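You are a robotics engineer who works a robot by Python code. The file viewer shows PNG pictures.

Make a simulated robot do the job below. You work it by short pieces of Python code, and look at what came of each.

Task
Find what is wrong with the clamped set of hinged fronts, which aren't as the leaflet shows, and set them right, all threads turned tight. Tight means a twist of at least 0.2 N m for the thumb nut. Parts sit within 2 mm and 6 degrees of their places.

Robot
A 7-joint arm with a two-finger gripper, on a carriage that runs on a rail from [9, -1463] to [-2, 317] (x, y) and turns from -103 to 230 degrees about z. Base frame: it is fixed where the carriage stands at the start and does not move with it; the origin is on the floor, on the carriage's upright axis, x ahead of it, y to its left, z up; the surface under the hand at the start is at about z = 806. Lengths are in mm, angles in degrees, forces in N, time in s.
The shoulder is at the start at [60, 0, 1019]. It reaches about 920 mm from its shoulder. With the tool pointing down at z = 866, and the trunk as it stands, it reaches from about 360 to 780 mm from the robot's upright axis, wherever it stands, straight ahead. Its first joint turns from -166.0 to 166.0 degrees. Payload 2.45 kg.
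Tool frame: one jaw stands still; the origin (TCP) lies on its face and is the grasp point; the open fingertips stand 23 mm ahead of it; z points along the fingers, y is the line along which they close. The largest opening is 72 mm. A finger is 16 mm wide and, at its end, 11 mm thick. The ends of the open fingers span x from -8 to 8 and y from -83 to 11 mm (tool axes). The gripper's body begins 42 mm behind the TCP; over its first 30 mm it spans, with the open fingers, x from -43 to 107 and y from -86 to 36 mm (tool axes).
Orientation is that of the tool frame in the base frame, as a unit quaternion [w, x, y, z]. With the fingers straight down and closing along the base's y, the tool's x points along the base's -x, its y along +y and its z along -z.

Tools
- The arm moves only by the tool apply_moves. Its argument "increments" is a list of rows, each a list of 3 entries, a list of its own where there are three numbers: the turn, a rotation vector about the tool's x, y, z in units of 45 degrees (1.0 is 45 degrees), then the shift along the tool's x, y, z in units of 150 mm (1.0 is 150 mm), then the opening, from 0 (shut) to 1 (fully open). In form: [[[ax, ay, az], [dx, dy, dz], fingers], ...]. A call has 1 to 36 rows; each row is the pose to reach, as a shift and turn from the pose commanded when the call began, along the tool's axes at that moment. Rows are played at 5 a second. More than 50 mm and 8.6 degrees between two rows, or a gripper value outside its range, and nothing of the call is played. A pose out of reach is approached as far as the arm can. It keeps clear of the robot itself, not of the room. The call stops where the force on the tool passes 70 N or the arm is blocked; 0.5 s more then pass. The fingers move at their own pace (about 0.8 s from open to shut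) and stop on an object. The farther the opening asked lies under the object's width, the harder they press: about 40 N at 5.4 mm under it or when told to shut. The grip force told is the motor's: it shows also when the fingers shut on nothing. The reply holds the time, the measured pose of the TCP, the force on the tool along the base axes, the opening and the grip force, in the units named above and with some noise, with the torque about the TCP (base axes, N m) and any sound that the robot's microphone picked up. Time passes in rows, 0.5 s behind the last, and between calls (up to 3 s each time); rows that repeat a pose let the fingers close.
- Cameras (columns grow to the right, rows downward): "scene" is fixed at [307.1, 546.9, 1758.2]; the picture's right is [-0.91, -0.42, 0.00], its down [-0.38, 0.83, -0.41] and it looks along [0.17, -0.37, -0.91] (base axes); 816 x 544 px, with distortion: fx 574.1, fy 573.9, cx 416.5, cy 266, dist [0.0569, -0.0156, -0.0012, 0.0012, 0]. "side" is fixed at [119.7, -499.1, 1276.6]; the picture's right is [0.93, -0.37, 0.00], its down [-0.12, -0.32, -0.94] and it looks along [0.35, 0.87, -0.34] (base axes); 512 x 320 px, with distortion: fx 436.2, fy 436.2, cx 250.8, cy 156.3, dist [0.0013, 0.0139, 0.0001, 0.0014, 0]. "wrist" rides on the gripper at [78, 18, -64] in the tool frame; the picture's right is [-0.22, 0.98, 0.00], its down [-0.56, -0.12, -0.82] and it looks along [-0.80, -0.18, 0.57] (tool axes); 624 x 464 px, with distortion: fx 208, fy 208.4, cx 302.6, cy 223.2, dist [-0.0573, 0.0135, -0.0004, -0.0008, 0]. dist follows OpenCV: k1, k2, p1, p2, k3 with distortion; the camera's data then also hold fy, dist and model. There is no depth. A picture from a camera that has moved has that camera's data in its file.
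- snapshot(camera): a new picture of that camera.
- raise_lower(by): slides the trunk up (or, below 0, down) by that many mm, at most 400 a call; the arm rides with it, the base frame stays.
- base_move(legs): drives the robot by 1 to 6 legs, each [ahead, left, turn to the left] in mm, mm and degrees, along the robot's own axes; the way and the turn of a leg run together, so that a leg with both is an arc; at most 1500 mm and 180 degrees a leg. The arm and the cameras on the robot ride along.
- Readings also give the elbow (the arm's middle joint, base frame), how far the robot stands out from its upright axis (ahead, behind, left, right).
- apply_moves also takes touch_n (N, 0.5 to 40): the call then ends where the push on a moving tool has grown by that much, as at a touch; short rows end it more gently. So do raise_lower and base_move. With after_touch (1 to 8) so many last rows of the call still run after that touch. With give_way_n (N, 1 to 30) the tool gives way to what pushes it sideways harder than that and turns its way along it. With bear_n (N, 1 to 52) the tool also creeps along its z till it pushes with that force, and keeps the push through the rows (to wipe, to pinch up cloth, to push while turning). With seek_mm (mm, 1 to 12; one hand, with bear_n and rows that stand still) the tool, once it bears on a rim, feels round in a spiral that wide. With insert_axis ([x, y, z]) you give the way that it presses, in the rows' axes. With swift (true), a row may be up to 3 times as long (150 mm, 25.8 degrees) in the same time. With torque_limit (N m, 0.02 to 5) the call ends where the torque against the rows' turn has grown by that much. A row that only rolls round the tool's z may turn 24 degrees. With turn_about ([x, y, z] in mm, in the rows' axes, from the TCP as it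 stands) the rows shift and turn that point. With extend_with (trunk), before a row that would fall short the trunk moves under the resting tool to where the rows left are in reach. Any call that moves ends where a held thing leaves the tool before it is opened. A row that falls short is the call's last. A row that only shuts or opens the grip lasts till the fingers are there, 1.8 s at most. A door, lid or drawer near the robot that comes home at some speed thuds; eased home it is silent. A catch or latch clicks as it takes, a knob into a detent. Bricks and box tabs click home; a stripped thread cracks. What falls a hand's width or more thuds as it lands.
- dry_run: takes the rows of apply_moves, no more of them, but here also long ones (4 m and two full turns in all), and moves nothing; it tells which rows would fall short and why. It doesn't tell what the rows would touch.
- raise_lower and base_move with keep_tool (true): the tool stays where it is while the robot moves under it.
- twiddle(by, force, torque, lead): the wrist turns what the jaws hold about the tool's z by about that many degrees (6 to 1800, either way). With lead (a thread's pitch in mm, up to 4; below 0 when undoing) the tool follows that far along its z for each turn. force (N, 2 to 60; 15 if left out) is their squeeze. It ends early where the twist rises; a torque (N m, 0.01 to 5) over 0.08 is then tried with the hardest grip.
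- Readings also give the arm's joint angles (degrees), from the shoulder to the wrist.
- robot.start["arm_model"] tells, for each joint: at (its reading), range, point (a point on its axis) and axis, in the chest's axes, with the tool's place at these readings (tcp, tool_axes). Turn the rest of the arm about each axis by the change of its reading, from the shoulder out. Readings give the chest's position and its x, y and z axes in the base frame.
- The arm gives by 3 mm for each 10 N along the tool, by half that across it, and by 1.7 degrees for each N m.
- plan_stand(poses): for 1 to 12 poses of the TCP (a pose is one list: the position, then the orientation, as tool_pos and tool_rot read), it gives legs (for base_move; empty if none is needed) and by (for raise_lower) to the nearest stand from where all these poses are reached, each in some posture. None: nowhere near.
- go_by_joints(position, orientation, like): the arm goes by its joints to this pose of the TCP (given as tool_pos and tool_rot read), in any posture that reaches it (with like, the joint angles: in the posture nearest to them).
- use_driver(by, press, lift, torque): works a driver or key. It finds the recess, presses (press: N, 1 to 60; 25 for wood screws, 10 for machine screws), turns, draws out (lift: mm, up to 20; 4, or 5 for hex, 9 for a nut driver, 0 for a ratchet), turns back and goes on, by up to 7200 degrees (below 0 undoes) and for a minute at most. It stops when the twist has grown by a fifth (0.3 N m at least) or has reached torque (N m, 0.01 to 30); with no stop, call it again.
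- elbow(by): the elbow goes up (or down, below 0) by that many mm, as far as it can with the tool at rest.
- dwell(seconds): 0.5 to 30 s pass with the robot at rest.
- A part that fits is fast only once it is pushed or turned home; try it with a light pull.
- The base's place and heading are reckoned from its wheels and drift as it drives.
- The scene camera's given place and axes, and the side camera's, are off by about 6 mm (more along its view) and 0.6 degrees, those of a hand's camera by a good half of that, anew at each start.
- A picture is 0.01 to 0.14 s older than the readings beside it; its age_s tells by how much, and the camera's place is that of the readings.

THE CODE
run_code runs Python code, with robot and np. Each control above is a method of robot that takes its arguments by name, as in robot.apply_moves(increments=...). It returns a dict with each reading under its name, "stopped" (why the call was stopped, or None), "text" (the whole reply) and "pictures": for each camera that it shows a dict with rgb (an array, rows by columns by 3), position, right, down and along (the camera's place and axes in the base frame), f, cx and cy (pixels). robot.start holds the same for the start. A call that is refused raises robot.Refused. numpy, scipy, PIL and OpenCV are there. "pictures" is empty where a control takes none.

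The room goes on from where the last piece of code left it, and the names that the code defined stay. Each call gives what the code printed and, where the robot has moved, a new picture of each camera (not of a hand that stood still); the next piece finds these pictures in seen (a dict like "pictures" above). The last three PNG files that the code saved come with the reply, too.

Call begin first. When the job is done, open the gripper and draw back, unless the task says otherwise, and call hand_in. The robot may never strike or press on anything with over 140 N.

Request:
begin()

```text
The code runs in /workdir/runs/start0.
time_s: 0.0
tool_pos: [467.9, -53.2, 1133.5]
tool_rot: [0.0, 0.0, 1.0, -0.001]
contact_force: [0.6, -0.8, 0.3]
wrist_torque: [0.04, -0.02, -0.03]
finger_gap: 71.8
gripper_force: 0.1
joint angles: [12.1, 8.9, 5.2, 105.7, -22.7, 77.3, -28.3]
elbow: [157.8, -18.1, 1412.0]
trunk travel left (down, up): [-502.0, 88.0]
robot x, y, heading: [-0.5, -1.5, 0.0]
stands out: [528.0, 228.0, 527.0, 1674.0]
chest position: [-0.0, -0.8, 1019.0]
chest axes: [[1.0, 0.0, 0.0], [0.0, 1.0, 0.0], [0.0, 0.0, 1.0]]
at 0 s; pictures: scene, wrist, side
```

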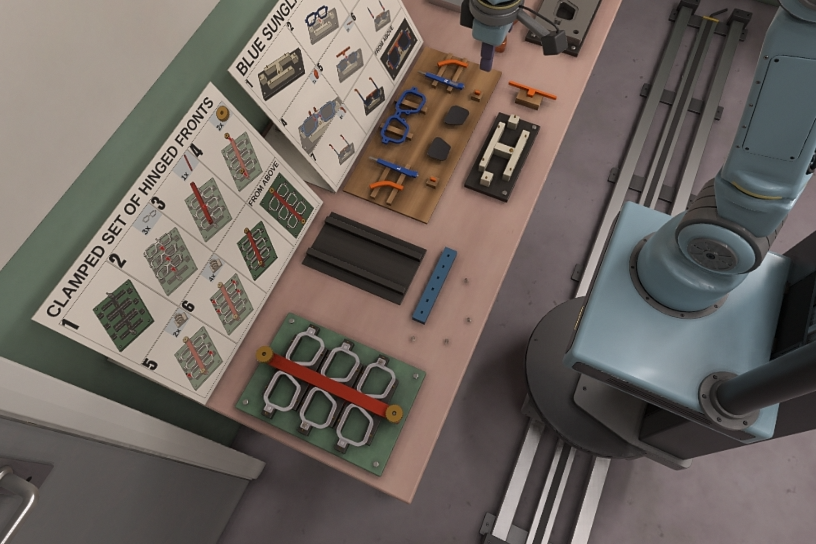

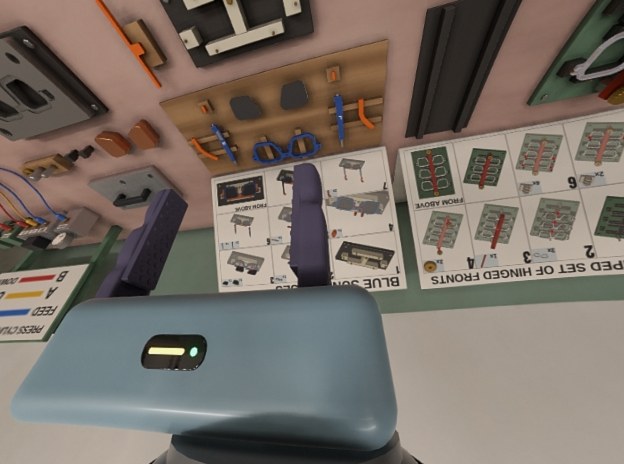

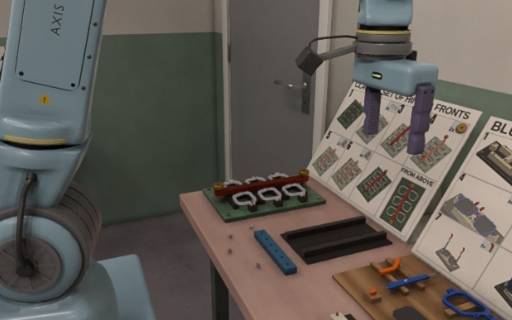

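```python
from PIL import Image
import cv2, json
s=robot.start
print(s.keys())
print(s['text'])
print(s['arm_model'])
for k,p in s['pictures'].items():
    print(k,{a:b for a,b in p.items() if a!='rgb'})
def crop(rgb,box,sc,name):
    im=Image.fromarray(rgb).crop(box); im=im.resize((int(im.width*sc),int(im.height*sc)),Image.LANCZOS); im.save(name)
rgb=s['pictures']['scene']['rgb']
crop(rgb,(20,70,340,410),3.5,'a.png')
crop(rgb,(220,220,500,490),4,'b.png')
crop(s['pictures']['side']['rgb'],(170,140,410,290),5,'c.png')
```

```text
dict_keys(['stopped', 'text', 'time_s', 'tool_pos', 'tool_rot', 'contact_force', 'wrist_torque', 'finger_gap', 'gripper_force', 'joint angles', 'elbow', 'trunk travel left (down, up)', 'robot x, y, heading', 'stands out', 'chest position', 'chest axes', 'pictures', 'arm_model'])
time_s: 0.0
tool_pos: [467.9, -53.2, 1133.5]
tool_rot: [0.0, 0.0, 1.0, -0.001]
contact_force: [0.6, -0.8, 0.3]
wrist_torque: [0.04, -0.02, -0.03]
finger_gap: 71.8
gripper_force: 0.1
joint angles: [12.1, 8.9, 5.2, 105.7, -22.7, 77.3, -28.3]
elbow: [157.8, -18.1, 1412.0]
trunk travel left (down, up): [-502.0, 88.0]
robot x, y, heading: [-0.5, -1.5, 0.0]
stands out: [528.0, 228.0, 527.0, 1674.0]
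chest position: [-0.0, -0.8, 1019.0]
chest axes: [[1.0, 0.0, 0.0], [0.0, 1.0, 0.0], [0.0, 0.0, 1.0]]
{'at': [12.06, 8.86, 5.2, 105.73, -22.67, 77.26, -28.34], 'range': [[-164.0, 164.0], [-84.0, 118.0], [-147.0, 147.0], [2.0, 147.0], [-164.0, 164.0], [-164.0, 164.0], [-172.0, 172.0]], 'point': [[60.0, 0.0, -168.4], [60.0, 0.0, 0.0], [78.3, -3.9, 120.3], [158.7, -17.5, 395.2], [268.2, -30.7, 386.9], [467.3, -53.5, 295.3], [467.3, -53.5, 225.3]], 'axis': [[0.0, 0.0, -1.0], [0.2089, 0.9779, 0.0], [0.1506, -0.0322, 0.9881], [0.1204, 0.9926, 0.014], [0.9037, -0.1038, -0.4155], [0.411, 0.7622, -0.5002], [0.0, 0.0, -1.0]], 'slides': [False, False, False, False, False, False, False], 'tcp': [467.3, -53.5, 113.7], 'tool_axes': [[-1.0, 0.0, 0.0], [0.0, 1.0, 0.0], [0.0, 0.0, -1.0]]}
scene {'position': array([ 307.1,  546.9, 1758.2]), 'right': array([-0.9077, -0.4197,  0.    ]), 'down': array([-0.3837,  0.8298, -0.4053]), 'along': array([ 0.1701, -0.3679, -0.9142]), 'f': 574.1, 'cx': 416.5, 'cy': 266.0, 'fy': 573.9, 'dist': array([ 0.0569, -0.0156, -0.0012,  0.0012,  0.    ]), 'model': 'radial', 'age_s': 0.031}
wrist {'position': array([ 388.4,  -34.7, 1196.6]), 'right': array([0.2172, 0.9761, 0.0016]), 'down': array([ 0.5592, -0.1258,  0.8194]), 'along': array([ 0.8001, -0.177 , -0.5732]), 'f': 208.0, 'cx': 302.6, 'cy': 223.2, 'fy': 208.4, 'dist': array([-0.0573,  0.0135, -0.0004, -0.0008,  0.    ]), 'model': 'radial', 'age_s': 0.039}
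side {'position': array([ 119.7, -499.1, 1276.6]), 'right': array([ 0.9298, -0.3681,  0.    ]), 'down': array([-0.1249, -0.3156, -0.9406]), 'along': array([ 0.3463,  0.8746, -0.3394]), 'f': 436.2, 'cx': 250.8, 'cy': 156.3, 'fy': 436.2, 'dist': array([0.0013, 0.0139, 0.0001, 0.0014, 0.    ]), 'model': 'radial', 'age_s': 0.045}
at 0 s; pictures: a.png, b.png, c.png
```

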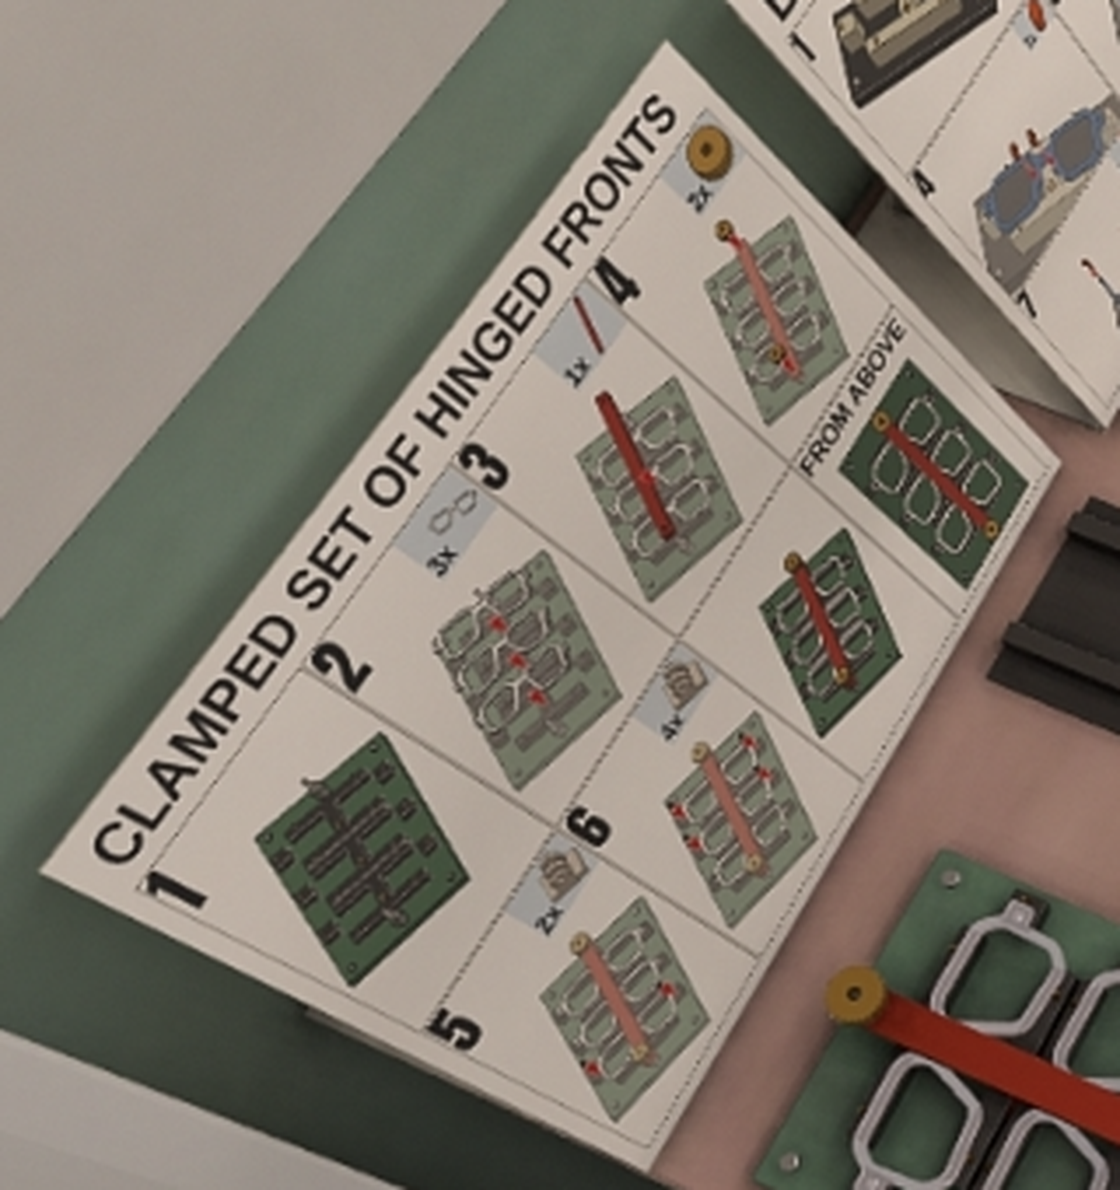

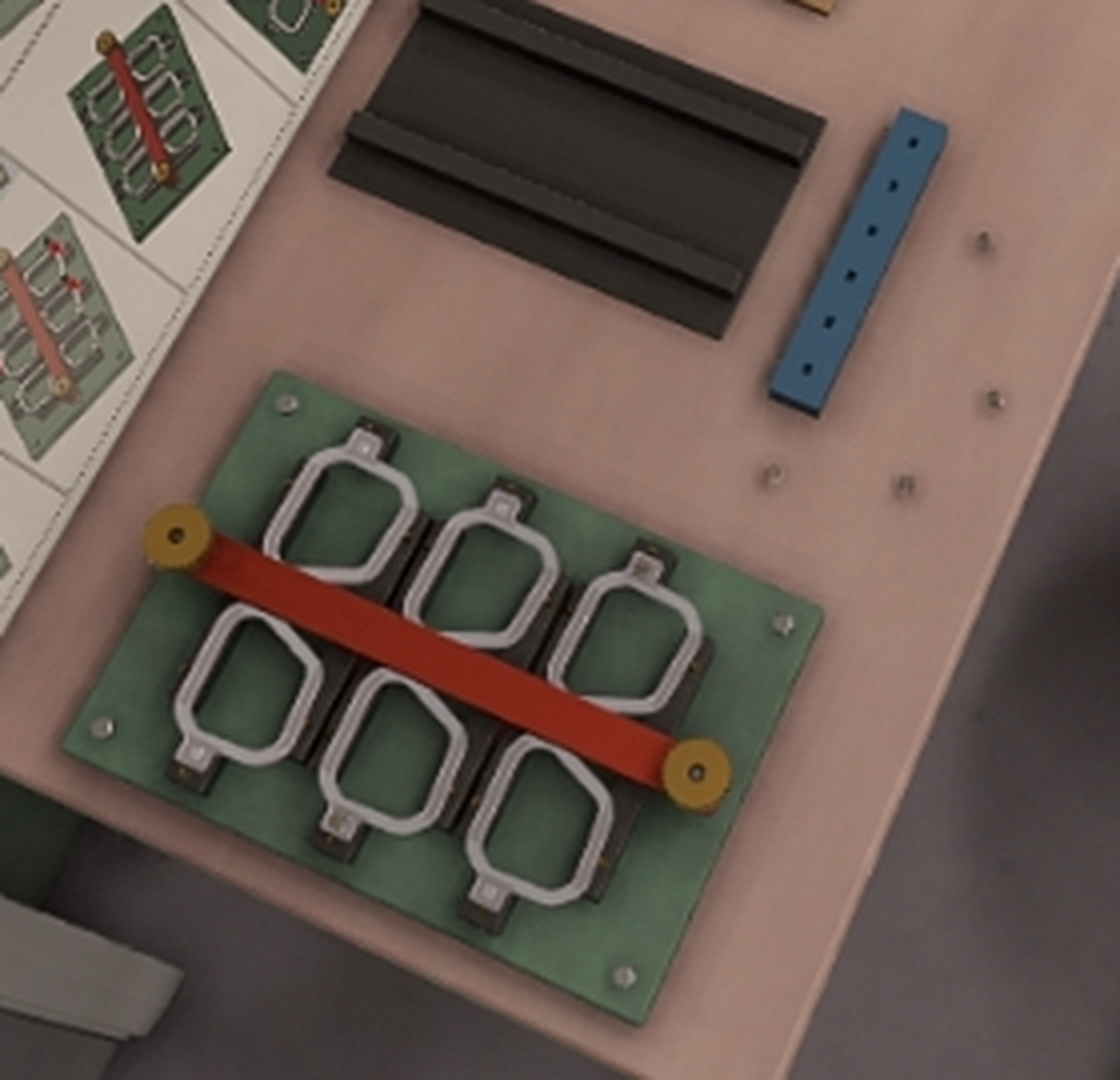

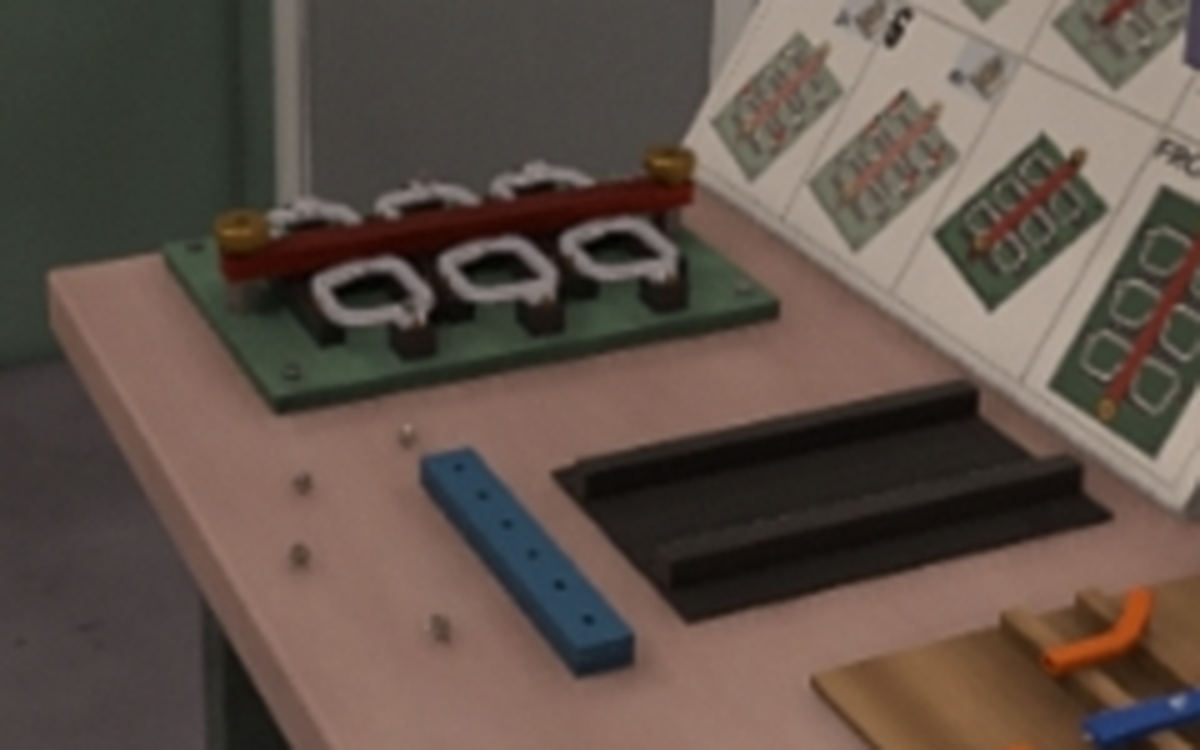

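```python
from scipy.spatial.transform import Rotation as Rot
np.set_printoptions(precision=2,suppress=True,linewidth=150)
def K(p): return np.array([[p['f'],0,p['cx']],[0,p['fy'],p['cy']],[0,0,1.]])
def camR(p): return np.array([p['right'],p['down'],p['along']]).T
def ray(p,uv):
    n=cv2.undistortPointsIter(np.array([[uv]],float),K(p),np.array(p['dist'],float),None,None,(3,100,1e-9))[0,0]
    d=camR(p)@np.array([n[0],n[1],1]); return d/np.linalg.norm(d)
def onz(p,uv,z):
    d=ray(p,uv); o=np.array(p['position']); return o+d*(z-o[2])/d[2]
def proj(p,X):
    X=np.atleast_2d(np.array(X,float)); c=(X-p['position'])@camR(p)
    uv,_=cv2.projectPoints(c,np.zeros(3),np.zeros(3),K(p),np.array(p['dist'],float)); return uv[:,0,:]
def tri(obs):
    A=np.zeros((3,3));b=np.zeros(3)
    for p,uv in obs:
        d=ray(p,uv);M=np.eye(3)-np.outer(d,d);A+=M;b+=M@p['position']
    X=np.linalg.solve(A,b)
    return X,[np.round(proj(p,X)[0]-uv,1) for p,uv in obs]
sc=s['pictures']['scene']; sd=s['pictures']['side']
B=lambda x,y:(220+x/4-.5,220+y/4-.5)
C=lambda x,y:(170+x/5-.5,140+y/5-.5)
for n,b,c in [('nutnear',(697,773),(240,220)),('nutfar',(177,537),(670,155)),('h1',(772,476),(407,435)),('h2',(904,486),(302,484)),('h3',(994,400),(299,555)),('h4',(983,242),(440,628)),('pl near',(822,607),(278,400)),('pl far',(277,372),(778,300)),('hole1',(807,370),(459,468)),('hole6',(913,143),(588,620))]:
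    print(n,tri([(sc,B(*b)),(sd,C(*c))]), onz(sc,B(*b),808))
for uv in [(33,319),(211,82),(323,203),(205,404)]: print(onz(sc,uv,808))
```

```text
nutnear (array([401.  , 424.07, 860.49]), [array([0.8, 0.7]), array([ 0.7, -0.1])]) [408.12 416.47 808.  ]
nutfar (array([632.32, 426.68, 858.68]), [array([-0.2, -0.3]), array([-0.2,  0.1])]) [650.04 420.13 808.  ]
h1 (array([432.94, 290.45, 806.23]), [array([0.2, 0.1]), array([ 0.2, -0.1])]) [433.07 290.8  808.  ]
h2 (array([378.63, 270.53, 804.41]), [array([0.8, 0.6]), array([ 0.8, -0.2])]) [380.01 271.1  808.  ]
h3 (array([358.97, 218.45, 804.49]), [array([0.6, 0.5]), array([ 0.7, -0.1])]) [360.03 219.3  808.  ]
h4 (array([392.27, 151.59, 804.04]), [array([0.6, 0.5]), array([ 0.7, -0.2])]) [393.18 152.79 808.  ]
pl near (array([388.8 , 334.28, 810.53]), [array([0.6, 0.5]), array([ 0.6, -0.1])]) [390.2  333.39 808.  ]
pl far (array([647.83, 339.34, 812.05]), [array([-0.2, -0.2]), array([-0.1,  0. ])]) [648.88 338.62 808.  ]
hole1 (array([437.95, 243.08, 814.05]), [array([0.3, 0.2]), array([ 0.3, -0.1])]) [439.44 240.9  808.  ]
hole6 (array([439.71, 123.69, 813.13]), [array([0.3, 0.3]), array([ 0.4, -0.1])]) [441.14 121.1  808.  ]
[1036.43  529.61  808.  ]
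[1048.11  -35.88  808.  ]
[700.03 120.28 808.  ]
[692.7  531.33 808.  ]
at 0 s; pictures: none, as the robot has not moved
```

```python
def q2R(q): return Rot.from_quat([q[1],q[2],q[3],q[0]]).as_matrix()
def R2q(R):
    q=Rot.from_matrix(R).as_quat(); return [float(q[3]),float(q[0]),float(q[1]),float(q[2])]
R0=np.array([[-1,0,0],[0,1,0],[0,0,-1.]])
def Rz(a): return Rot.from_euler('z',a,degrees=True).as_matrix()
def Ry(a): return Rot.from_euler('y',a,degrees=True).as_matrix()
def Rx(a): return Rot.from_euler('x',a,degrees=True).as_matrix()
last={'r':s}
def st(r):
    last['r']=r
    return r
def pose():
    r=last['r']; return np.array(r['tool_pos'],float),q2R(r['tool_rot'])
def show(r=None):
    r=r or last['r']
    R=q2R(r['tool_rot'])
    print('t',r['time_s'],'pos',r['tool_pos'],'z',R[:,2].round(3),'yaw',round(np.degrees(np.arctan2(-R[0,1],R[1,1])),1),'F',r['contact_force'],'T',r['wrist_torque'],'gap',r['finger_gap'],'gf',r['gripper_force'],'stop',r['stopped'])
r=st(robot.base_move(legs=[[0,250,0]])); print(r['text'])
print(tri([(sc,(211,82)),(sd,(0,0))]) if 0 else '')
```

```text
time_s: 2.0
tool_pos: [467.2, 192.5, 1132.7]
tool_rot: [0.0, 0.001, 1.0, 0.001]
contact_force: [-0.3, 0.4, -0.2]
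wrist_torque: [-0.03, -0.06, -0.01]
finger_gap: 71.8
gripper_force: 0.0
joint angles: [12.1, 8.9, 5.2, 105.7, -22.7, 77.3, -28.3]
elbow: [156.7, 230.1, 1412.4]
trunk travel left (down, up): [-502.0, 88.0]
robot x, y, heading: [-3.8, 243.6, -0.4]
stands out: [528.0, 228.0, 281.0, 1922.0]
chest position: [-1.5, 247.7, 1019.2]
chest axes: [[1.0, -0.003, -0.0001], [0.003, 1.0, -0.0001], [0.0001, 0.0001, 1.0]]
at 2 s; pictures: scene, wrist, side
```

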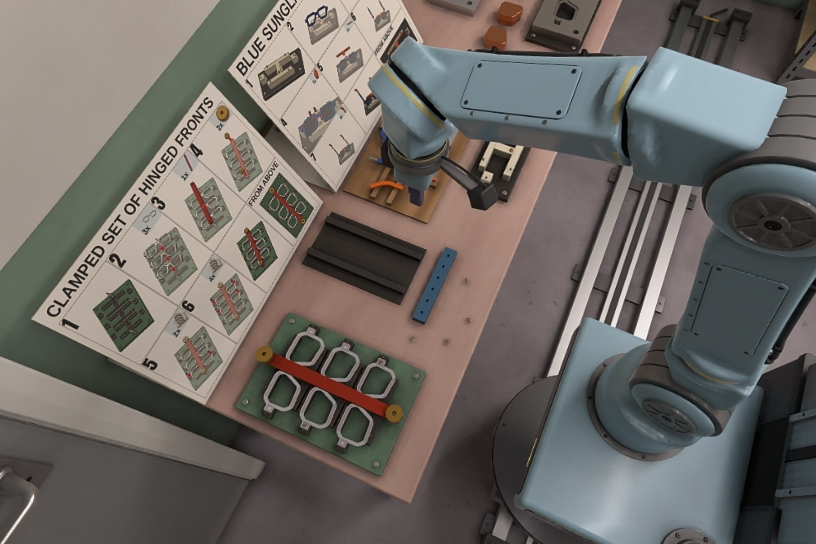

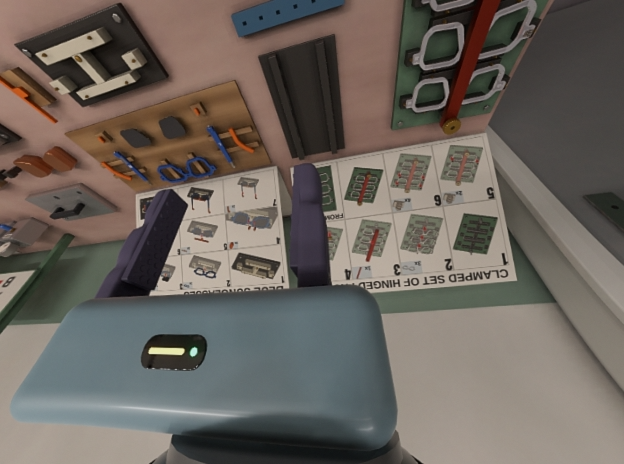

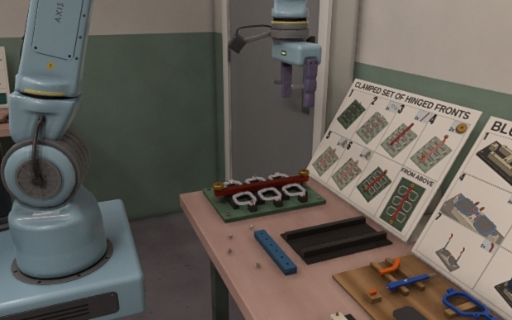

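```python
w=seen['wrist']
print(tri([(sc,(33,319)),(sd,(355,79)),(w,(514,281))]))
print(tri([(sc,(211,82)),(sd,(482,113))]))
print(tri([(sc,(323,203)),(sd,(405,241))]))
print(tri([(sc,(205,404)),(w,(486,133))]))
grip={'g':1.0}
def rows_to(P,R,g=None,step=30,astep=7,frm=None,hold=0):
    p0,Rc=frm or pose()
    g=grip['g'] if g is None else g
    d=Rc.T@(np.array(P,float)-p0); rv=Rot.from_matrix(Rc.T@R).as_rotvec(degrees=True)
    n=max(1,int(np.ceil(max(np.linalg.norm(d)/step,np.linalg.norm(rv)/astep))))
    rows=[[list(map(float,rv*i/n/45)),list(map(float,d*i/n/150)),float(g)] for i in range(1,n+1)]
    return rows+[rows[-1]]*hold
def go(P,R=None,g=None,step=30,astep=7,hold=1,quiet=False,**kw):
    if R is None: R=pose()[1]
    if g is not None: grip['g']=g
    for k in range(4):
        rows=rows_to(P,R,None,step,astep,hold=hold)
        r=st(robot.apply_moves(increments=rows[:36],**kw))
        if r['stopped'] or len(rows)<=36: break
    if not quiet or r['stopped']: show(r)
    return r
def dry(P,R):
    print(robot.dry_run(increments=rows_to(P,R,step=60,astep=15)[:36])['text'])
dry([640,400,1000],R0)
```

```text
(array([ 842.18,  531.41, 1065.88]), [array([-0.9, -3.2]), array([ 0.2, -0.3]), array([ 1.9, -1.9])])
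(array([ 853.18,  117.46, 1061.71]), [array([-0.8, -1.7]), array([-1.2,  0.8])])
(array([703.49, 117.67, 805.36]), [array([-0.7, -1.1]), array([-1.1,  0.4])])
(array([692.79, 531.17, 808.91]), [array([-0.2, -0.2]), array([ 0.2, -0.2])])
every row is in reach
at 2 s; pictures: scene, wrist, side
```

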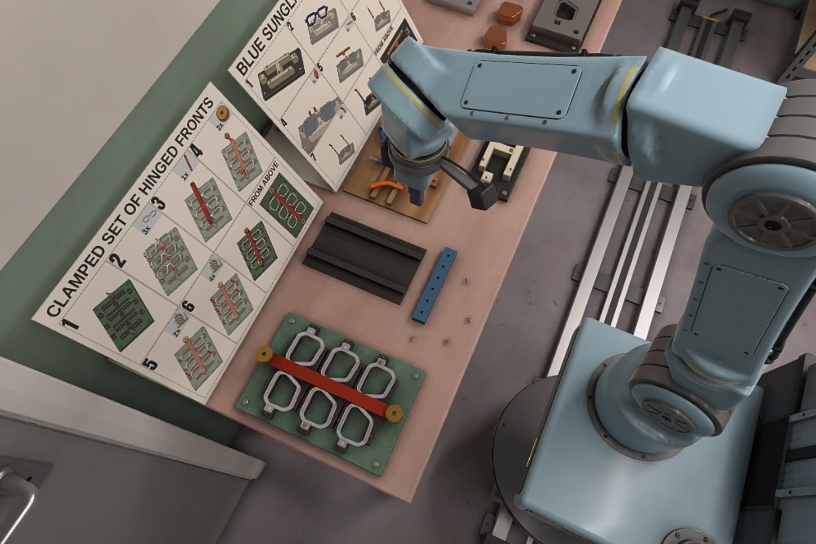

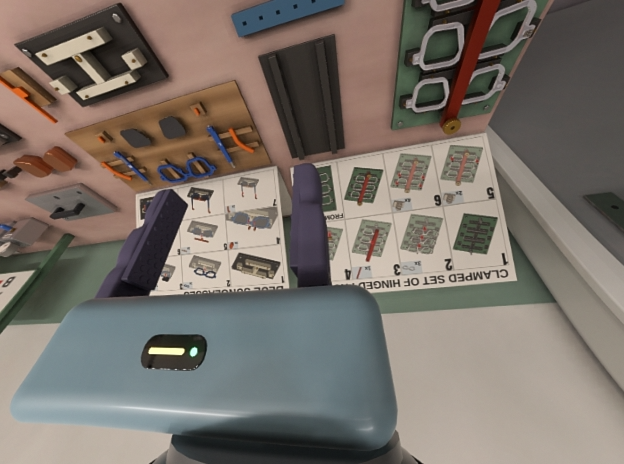

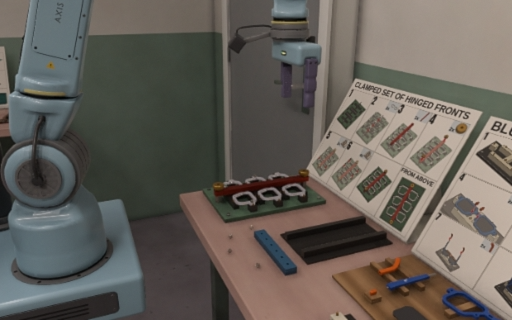

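```python
def rect(p,O,U,V,w,h,res,name=None,interp=cv2.INTER_CUBIC):
    # orthographic resampling of a plane: O top-left, U right, V down
    nx,ny=int(w*res),int(h*res)
    uu,vv=np.meshgrid((np.arange(nx)+.5)/res,(np.arange(ny)+.5)/res)
    X=np.array(O,float)+uu[...,None]*np.array(U,float)+vv[...,None]*np.array(V,float)
    c=(X-p['position'])@camR(p); x=c[...,0]/c[...,2]; y=c[...,1]/c[...,2]
    k1,k2,p1,p2,k3=p['dist']; r2=x*x+y*y; f=1+k1*r2+k2*r2**2+k3*r2**3
    xd=x*f+2*p1*x*y+p2*(r2+2*x*x); yd=y*f+p1*(r2+2*y*y)+2*p2*x*y
    mx=(p['f']*xd+p['cx']).astype(np.float32); my=(p['fy']*yd+p['cy']).astype(np.float32)
    mx[c[...,2]<=0]=-10
    im=cv2.remap(p['rgb'],mx,my,interp)
    if name: Image.fromarray(im).save(name)
    return im
go([600,380,1050],R0); go([700,380,930],R0)
LO=np.array([843,531,1064.]); LU=np.array([10,-414,0.]);LU/=np.linalg.norm(LU); LV=np.array([-150,-3.6,-258.]);LV/=np.linalg.norm(LV)
w=robot.snapshot(camera='wrist')['pictures']['wrist']
im=rect(w,LO,LU,LV,415,300,3.5,'a.png')
```

```text
t 5.1 pos [598.7, 376.9, 1048.1] z [ 0.  0. -1.] yaw -0.1 F [1.0, -0.5, -0.5] T [-0.01, 0.03, -0.02] gap 71.8 gf 0.1 stop None
t 7.1 pos [700.5, 380.4, 933.6] z [ 0.  0. -1.] yaw -0.1 F [-0.6, -0.2, 0.5] T [-0.04, 0.03, 0.01] gap 71.8 gf 0.1 stop None
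at 7 s; pictures: scene, wrist, side, a.png
```

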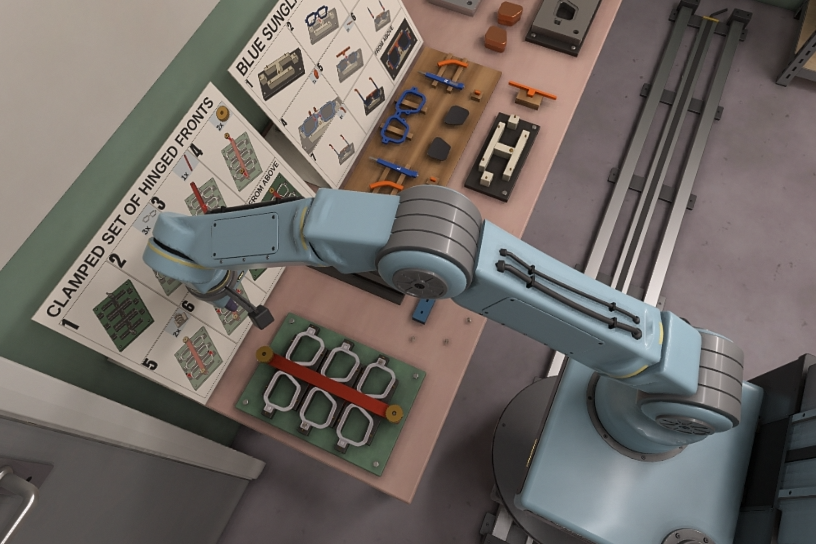

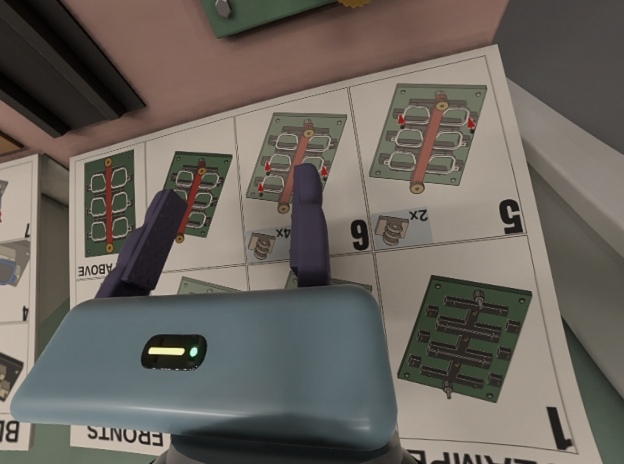

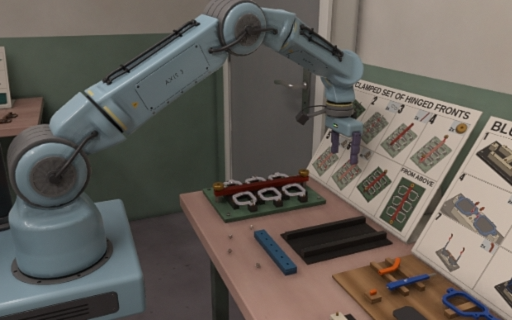

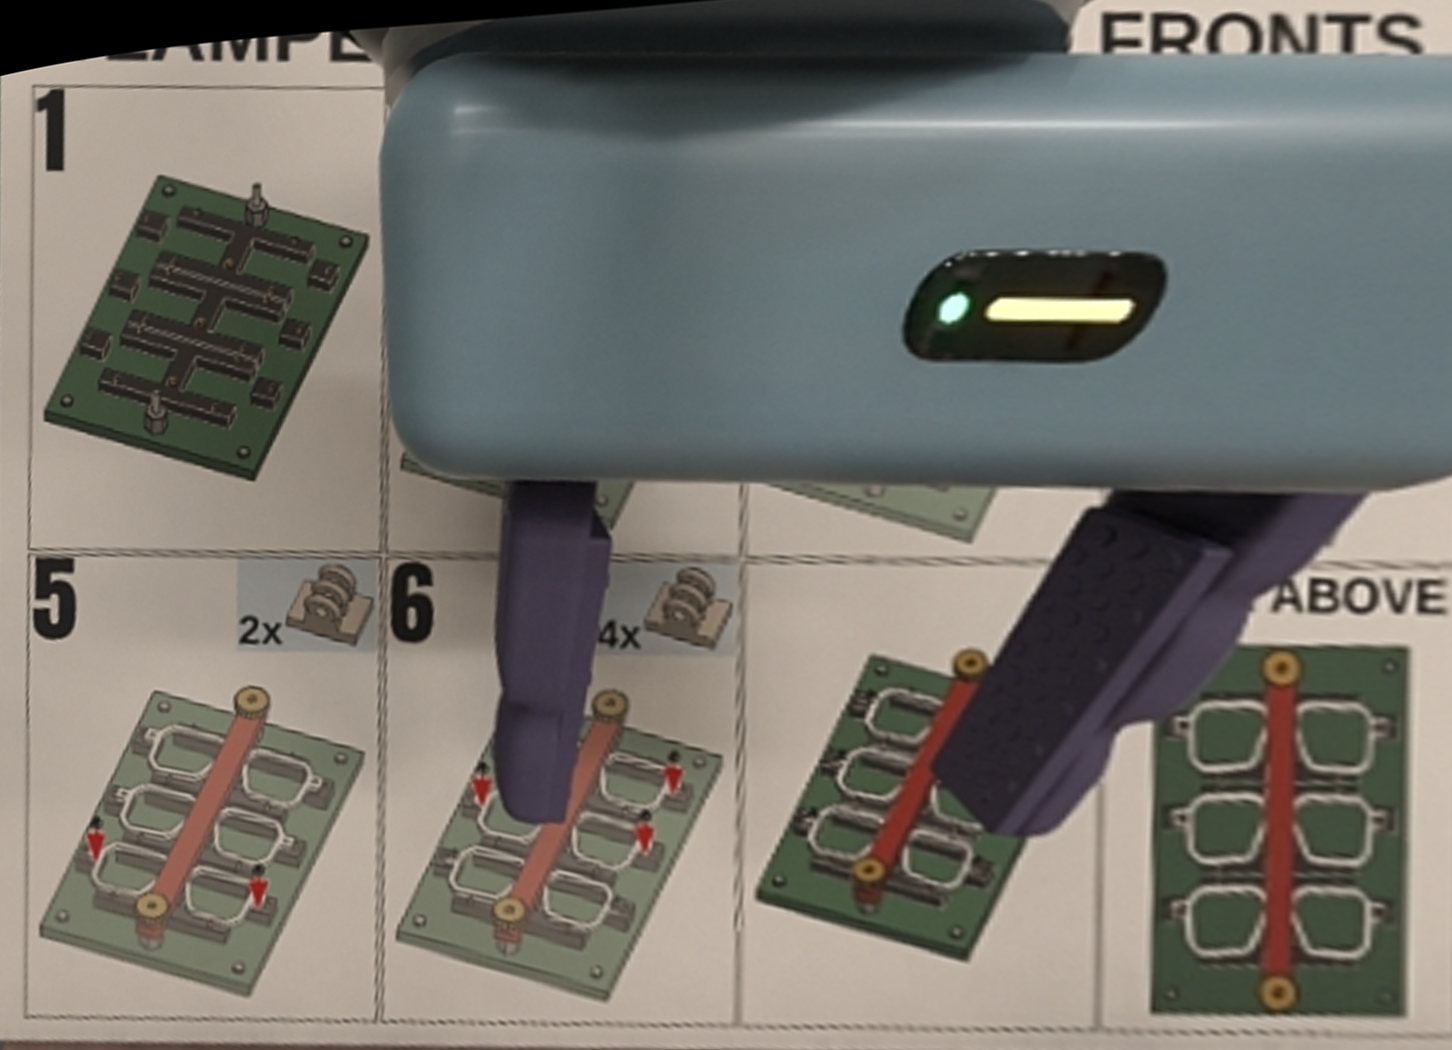

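```python
def snap(c='wrist'):
    r=robot.snapshot(camera=c); return r['pictures'][c]
def avg(n=4,c='wrist'):
    ps=[snap(c) for i in range(n)]
    p=dict(ps[-1]); p['rgb']=np.mean([q['rgb'].astype(float) for q in ps],0).round().astype(np.uint8)
    for k in ['position','right','down','along']: p[k]=np.mean([q[k] for q in ps],0)
    return p
V={}
go([705,290,925],R0); V['l1']=avg()
rect(V['l1'],LO+LU*80+LV*150,LU,LV,150,150,7,'a.png')
go([705,150,925],R0); V['l2']=avg()
rect(V['l2'],LO+LU*200+LV*150,LU,LV,215,150,7,'b.png')
go([705,260,1030],R0); go([740,260,1030],R0);V['l3']=avg()
rect(V['l3'],LO+LU*100+LV*20,LU,LV,315,150,5,'c.png');
```

```text
t 8.2 pos [707.0, 290.1, 924.6] z [ 0.   -0.01 -1.  ] yaw 0.5 F [-0.2, 0.1, -0.4] T [-0.01, -0.01, -0.02] gap 71.8 gf 0.0 stop None
t 9.7 pos [702.9, 153.5, 923.9] z [ 0.  0. -1.] yaw -0.2 F [-0.4, 0.1, 0.1] T [0.0, 0.03, 0.02] gap 71.8 gf 0.2 stop None
t 11.5 pos [704.7, 258.3, 1029.3] z [-0. -0. -1.] yaw -0.2 F [0.4, 0.1, 0.1] T [0.02, 0.04, -0.05] gap 71.8 gf 0.0 stop None
t 12.5 pos [741.8, 259.3, 1031.1] z [-0.  0. -1.] yaw -0.2 F [0.1, 0.4, -0.9] T [0.02, 0.02, -0.02] gap 71.8 gf 0.0 stop None
at 12 s; pictures: scene, wrist, side, a.png, b.png, c.png
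```

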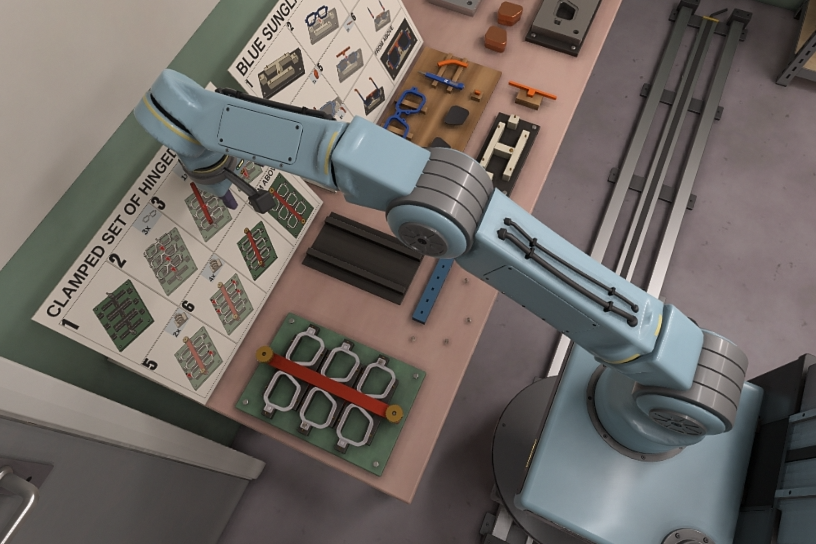

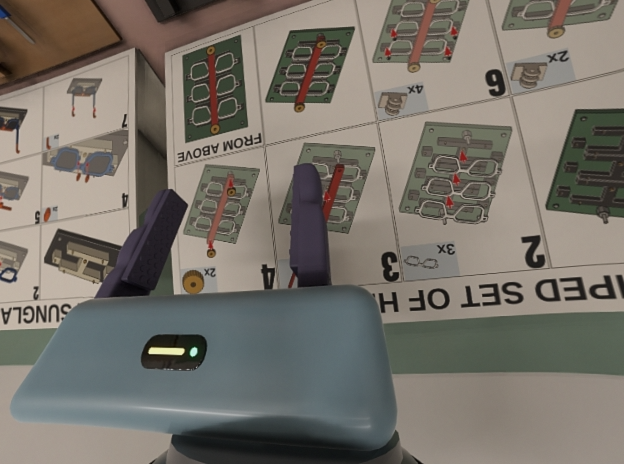

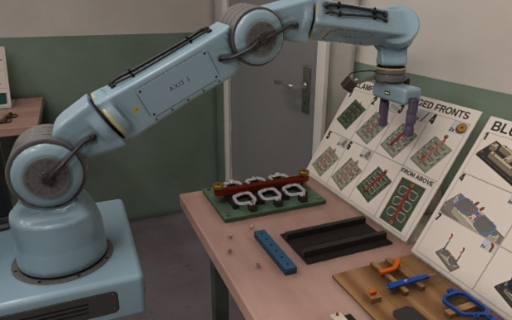

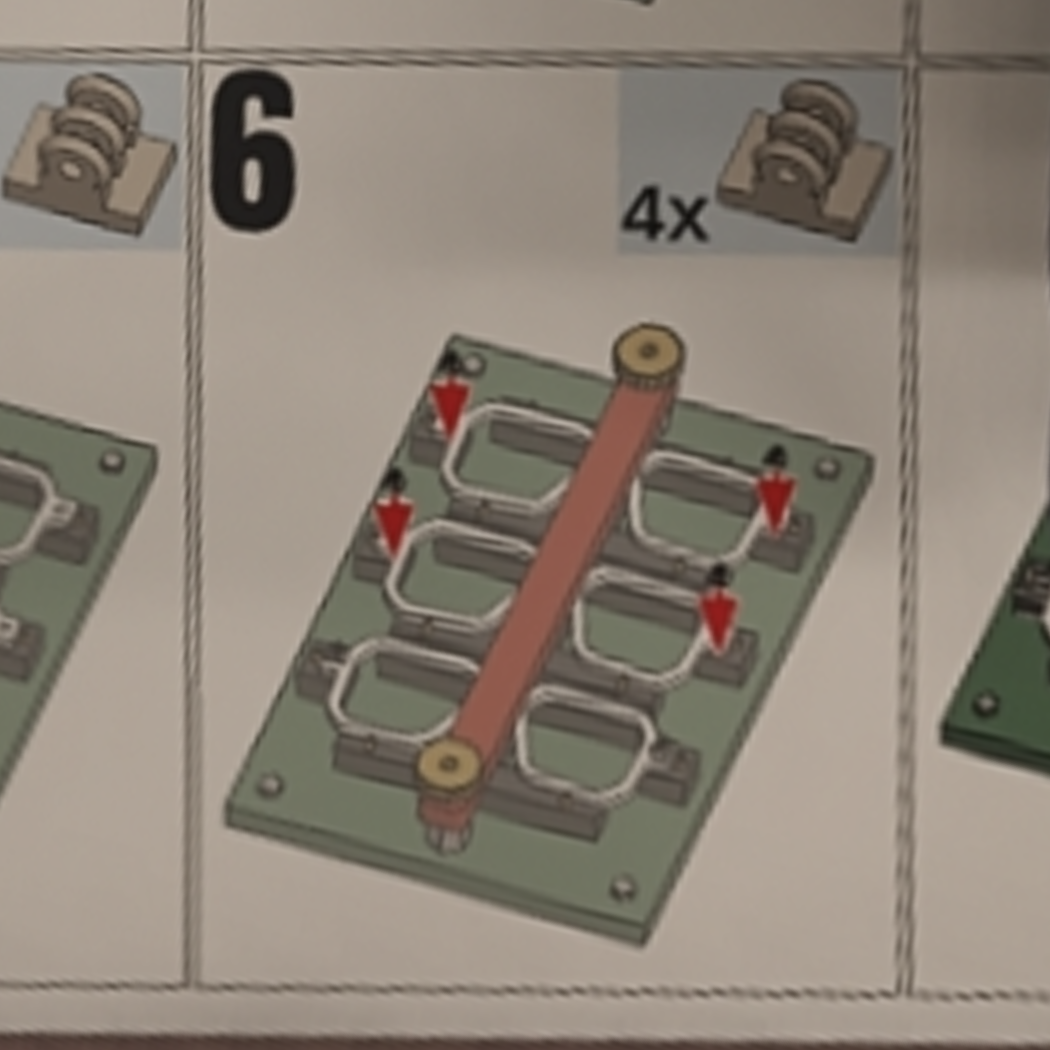

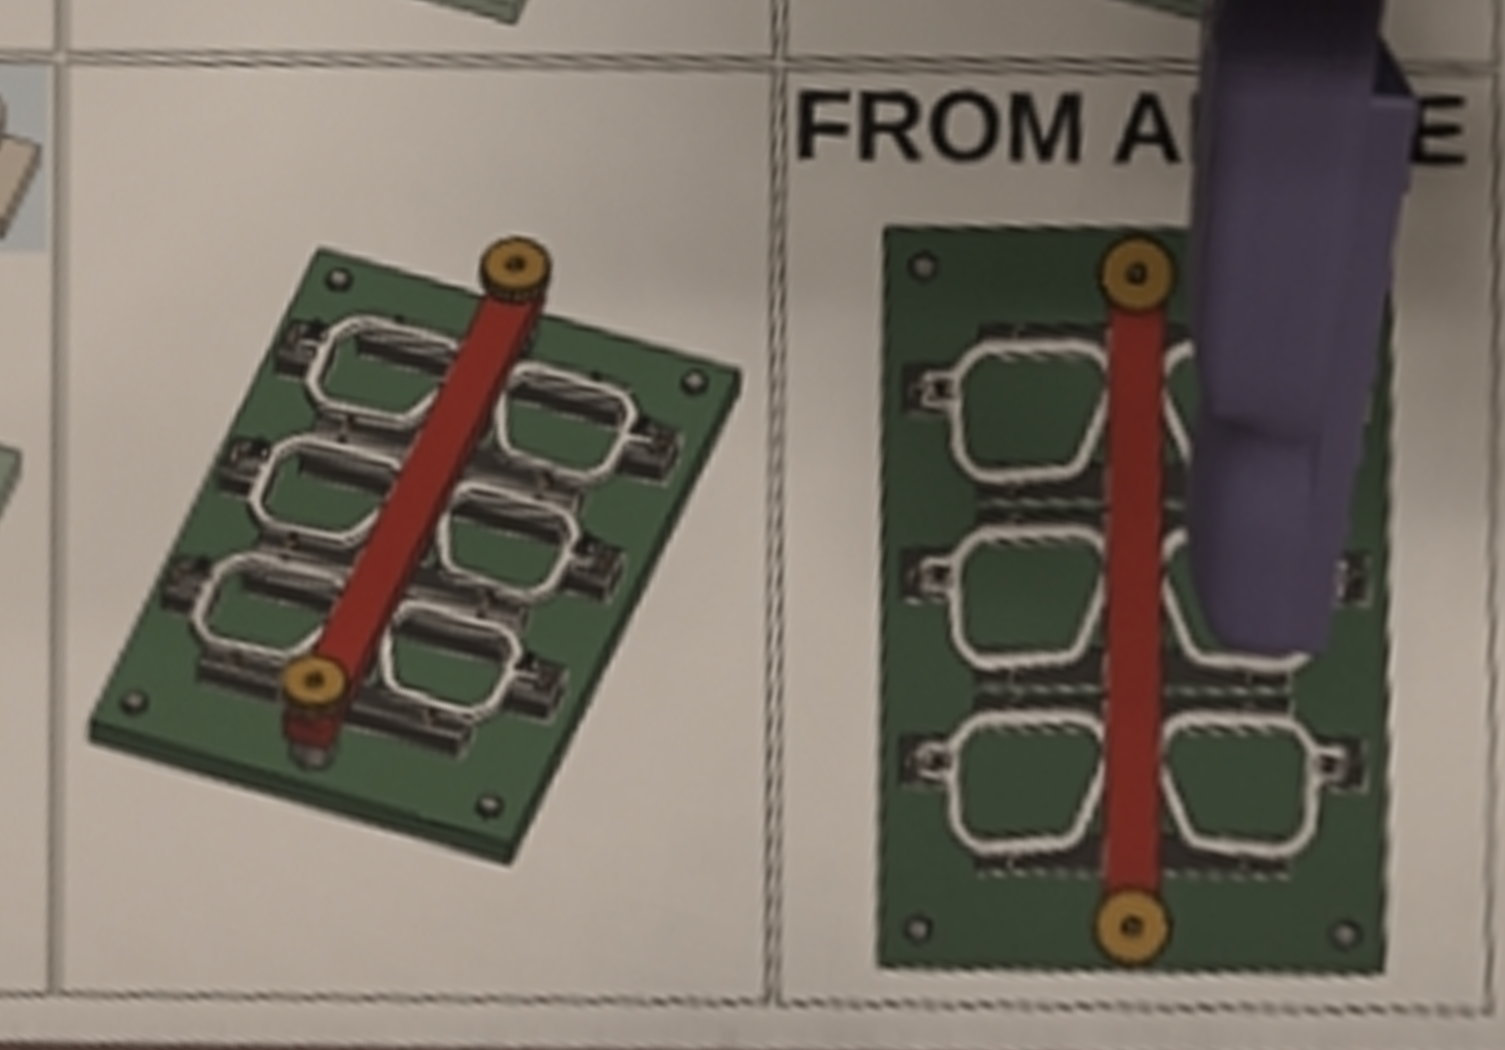

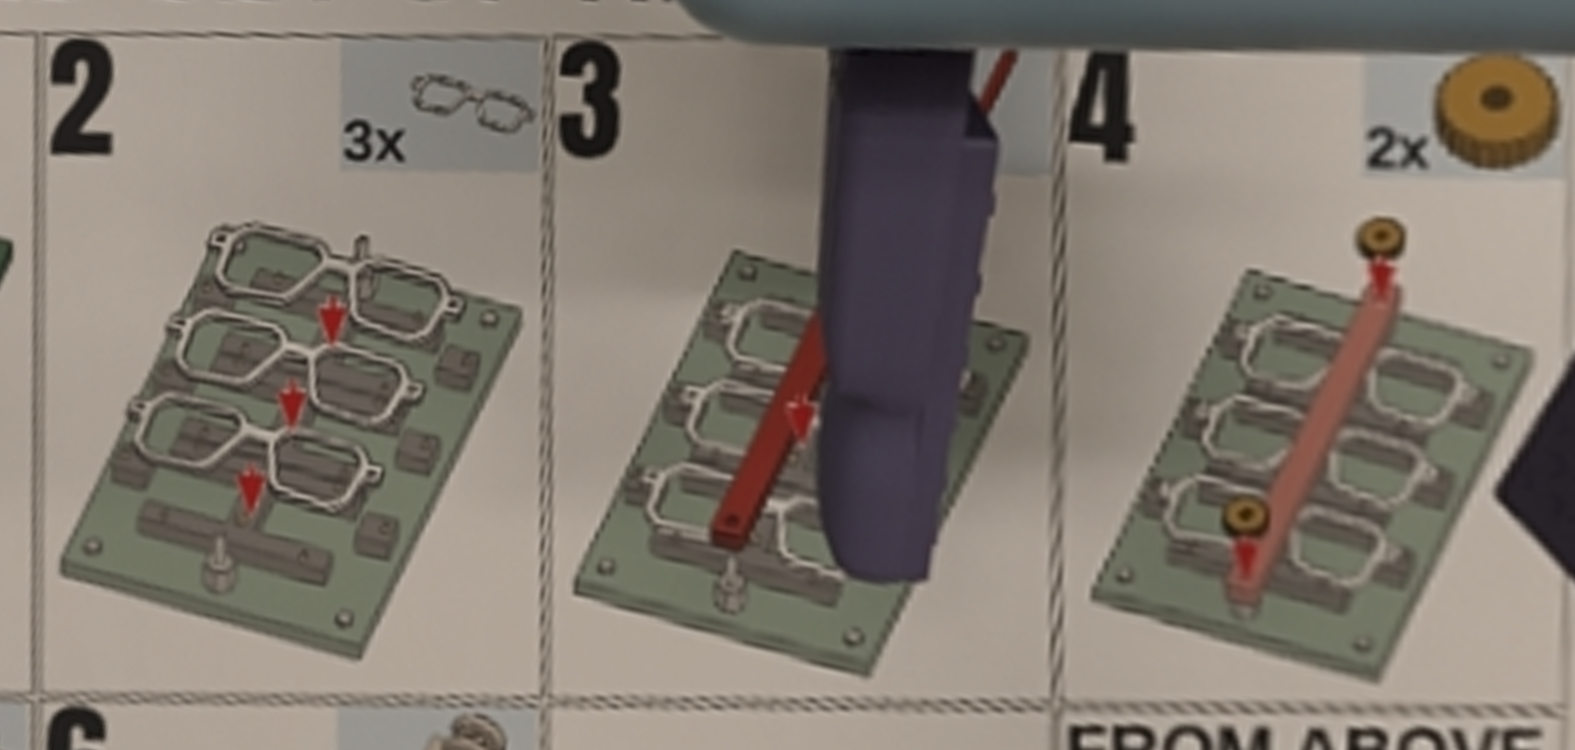

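```python
go([620,300,1020],R0)
go([590,345,920],R0); V['f1']=avg()
def top(p,cx,cy,z,w,h,res,name=None):
    # picture up = +x, picture right = -y
    return rect(p,[cx+h/2,cy+w/2,z],[0,-1,0],[-1,0,0],w,h,res,name)
go([520,345,920],R0); V['f2']=avg()
Image.fromarray(V['f1']['rgb']).resize((1248,928),Image.LANCZOS).save('a.png')
Image.fromarray(V['f2']['rgb']).resize((1248,928),Image.LANCZOS).save('b.png')
top(sc,517,425,835,200,280,4.5,'c.png');
```

```text
t 13.9 pos [618.8, 298.8, 1019.3] z [ 0.  0. -1.] yaw 0.5 F [0.6, -0.7, 0.5] T [-0.02, 0.04, 0.02] gap 71.8 gf 0.0 stop None
t 15.3 pos [587.4, 346.4, 922.1] z [ 0.  0. -1.] yaw -0.1 F [0.8, 1.0, -0.1] T [0.03, 0.03, -0.03] gap 71.8 gf 0.0 stop None
t 16.4 pos [521.3, 343.7, 918.3] z [ 0.  0. -1.] yaw -0.1 F [0.6, 0.0, -0.5] T [0.03, 0.02, 0.02] gap 71.8 gf 0.2 stop None
at 16 s; pictures: scene, wrist, side, a.png, b.png, c.png
```

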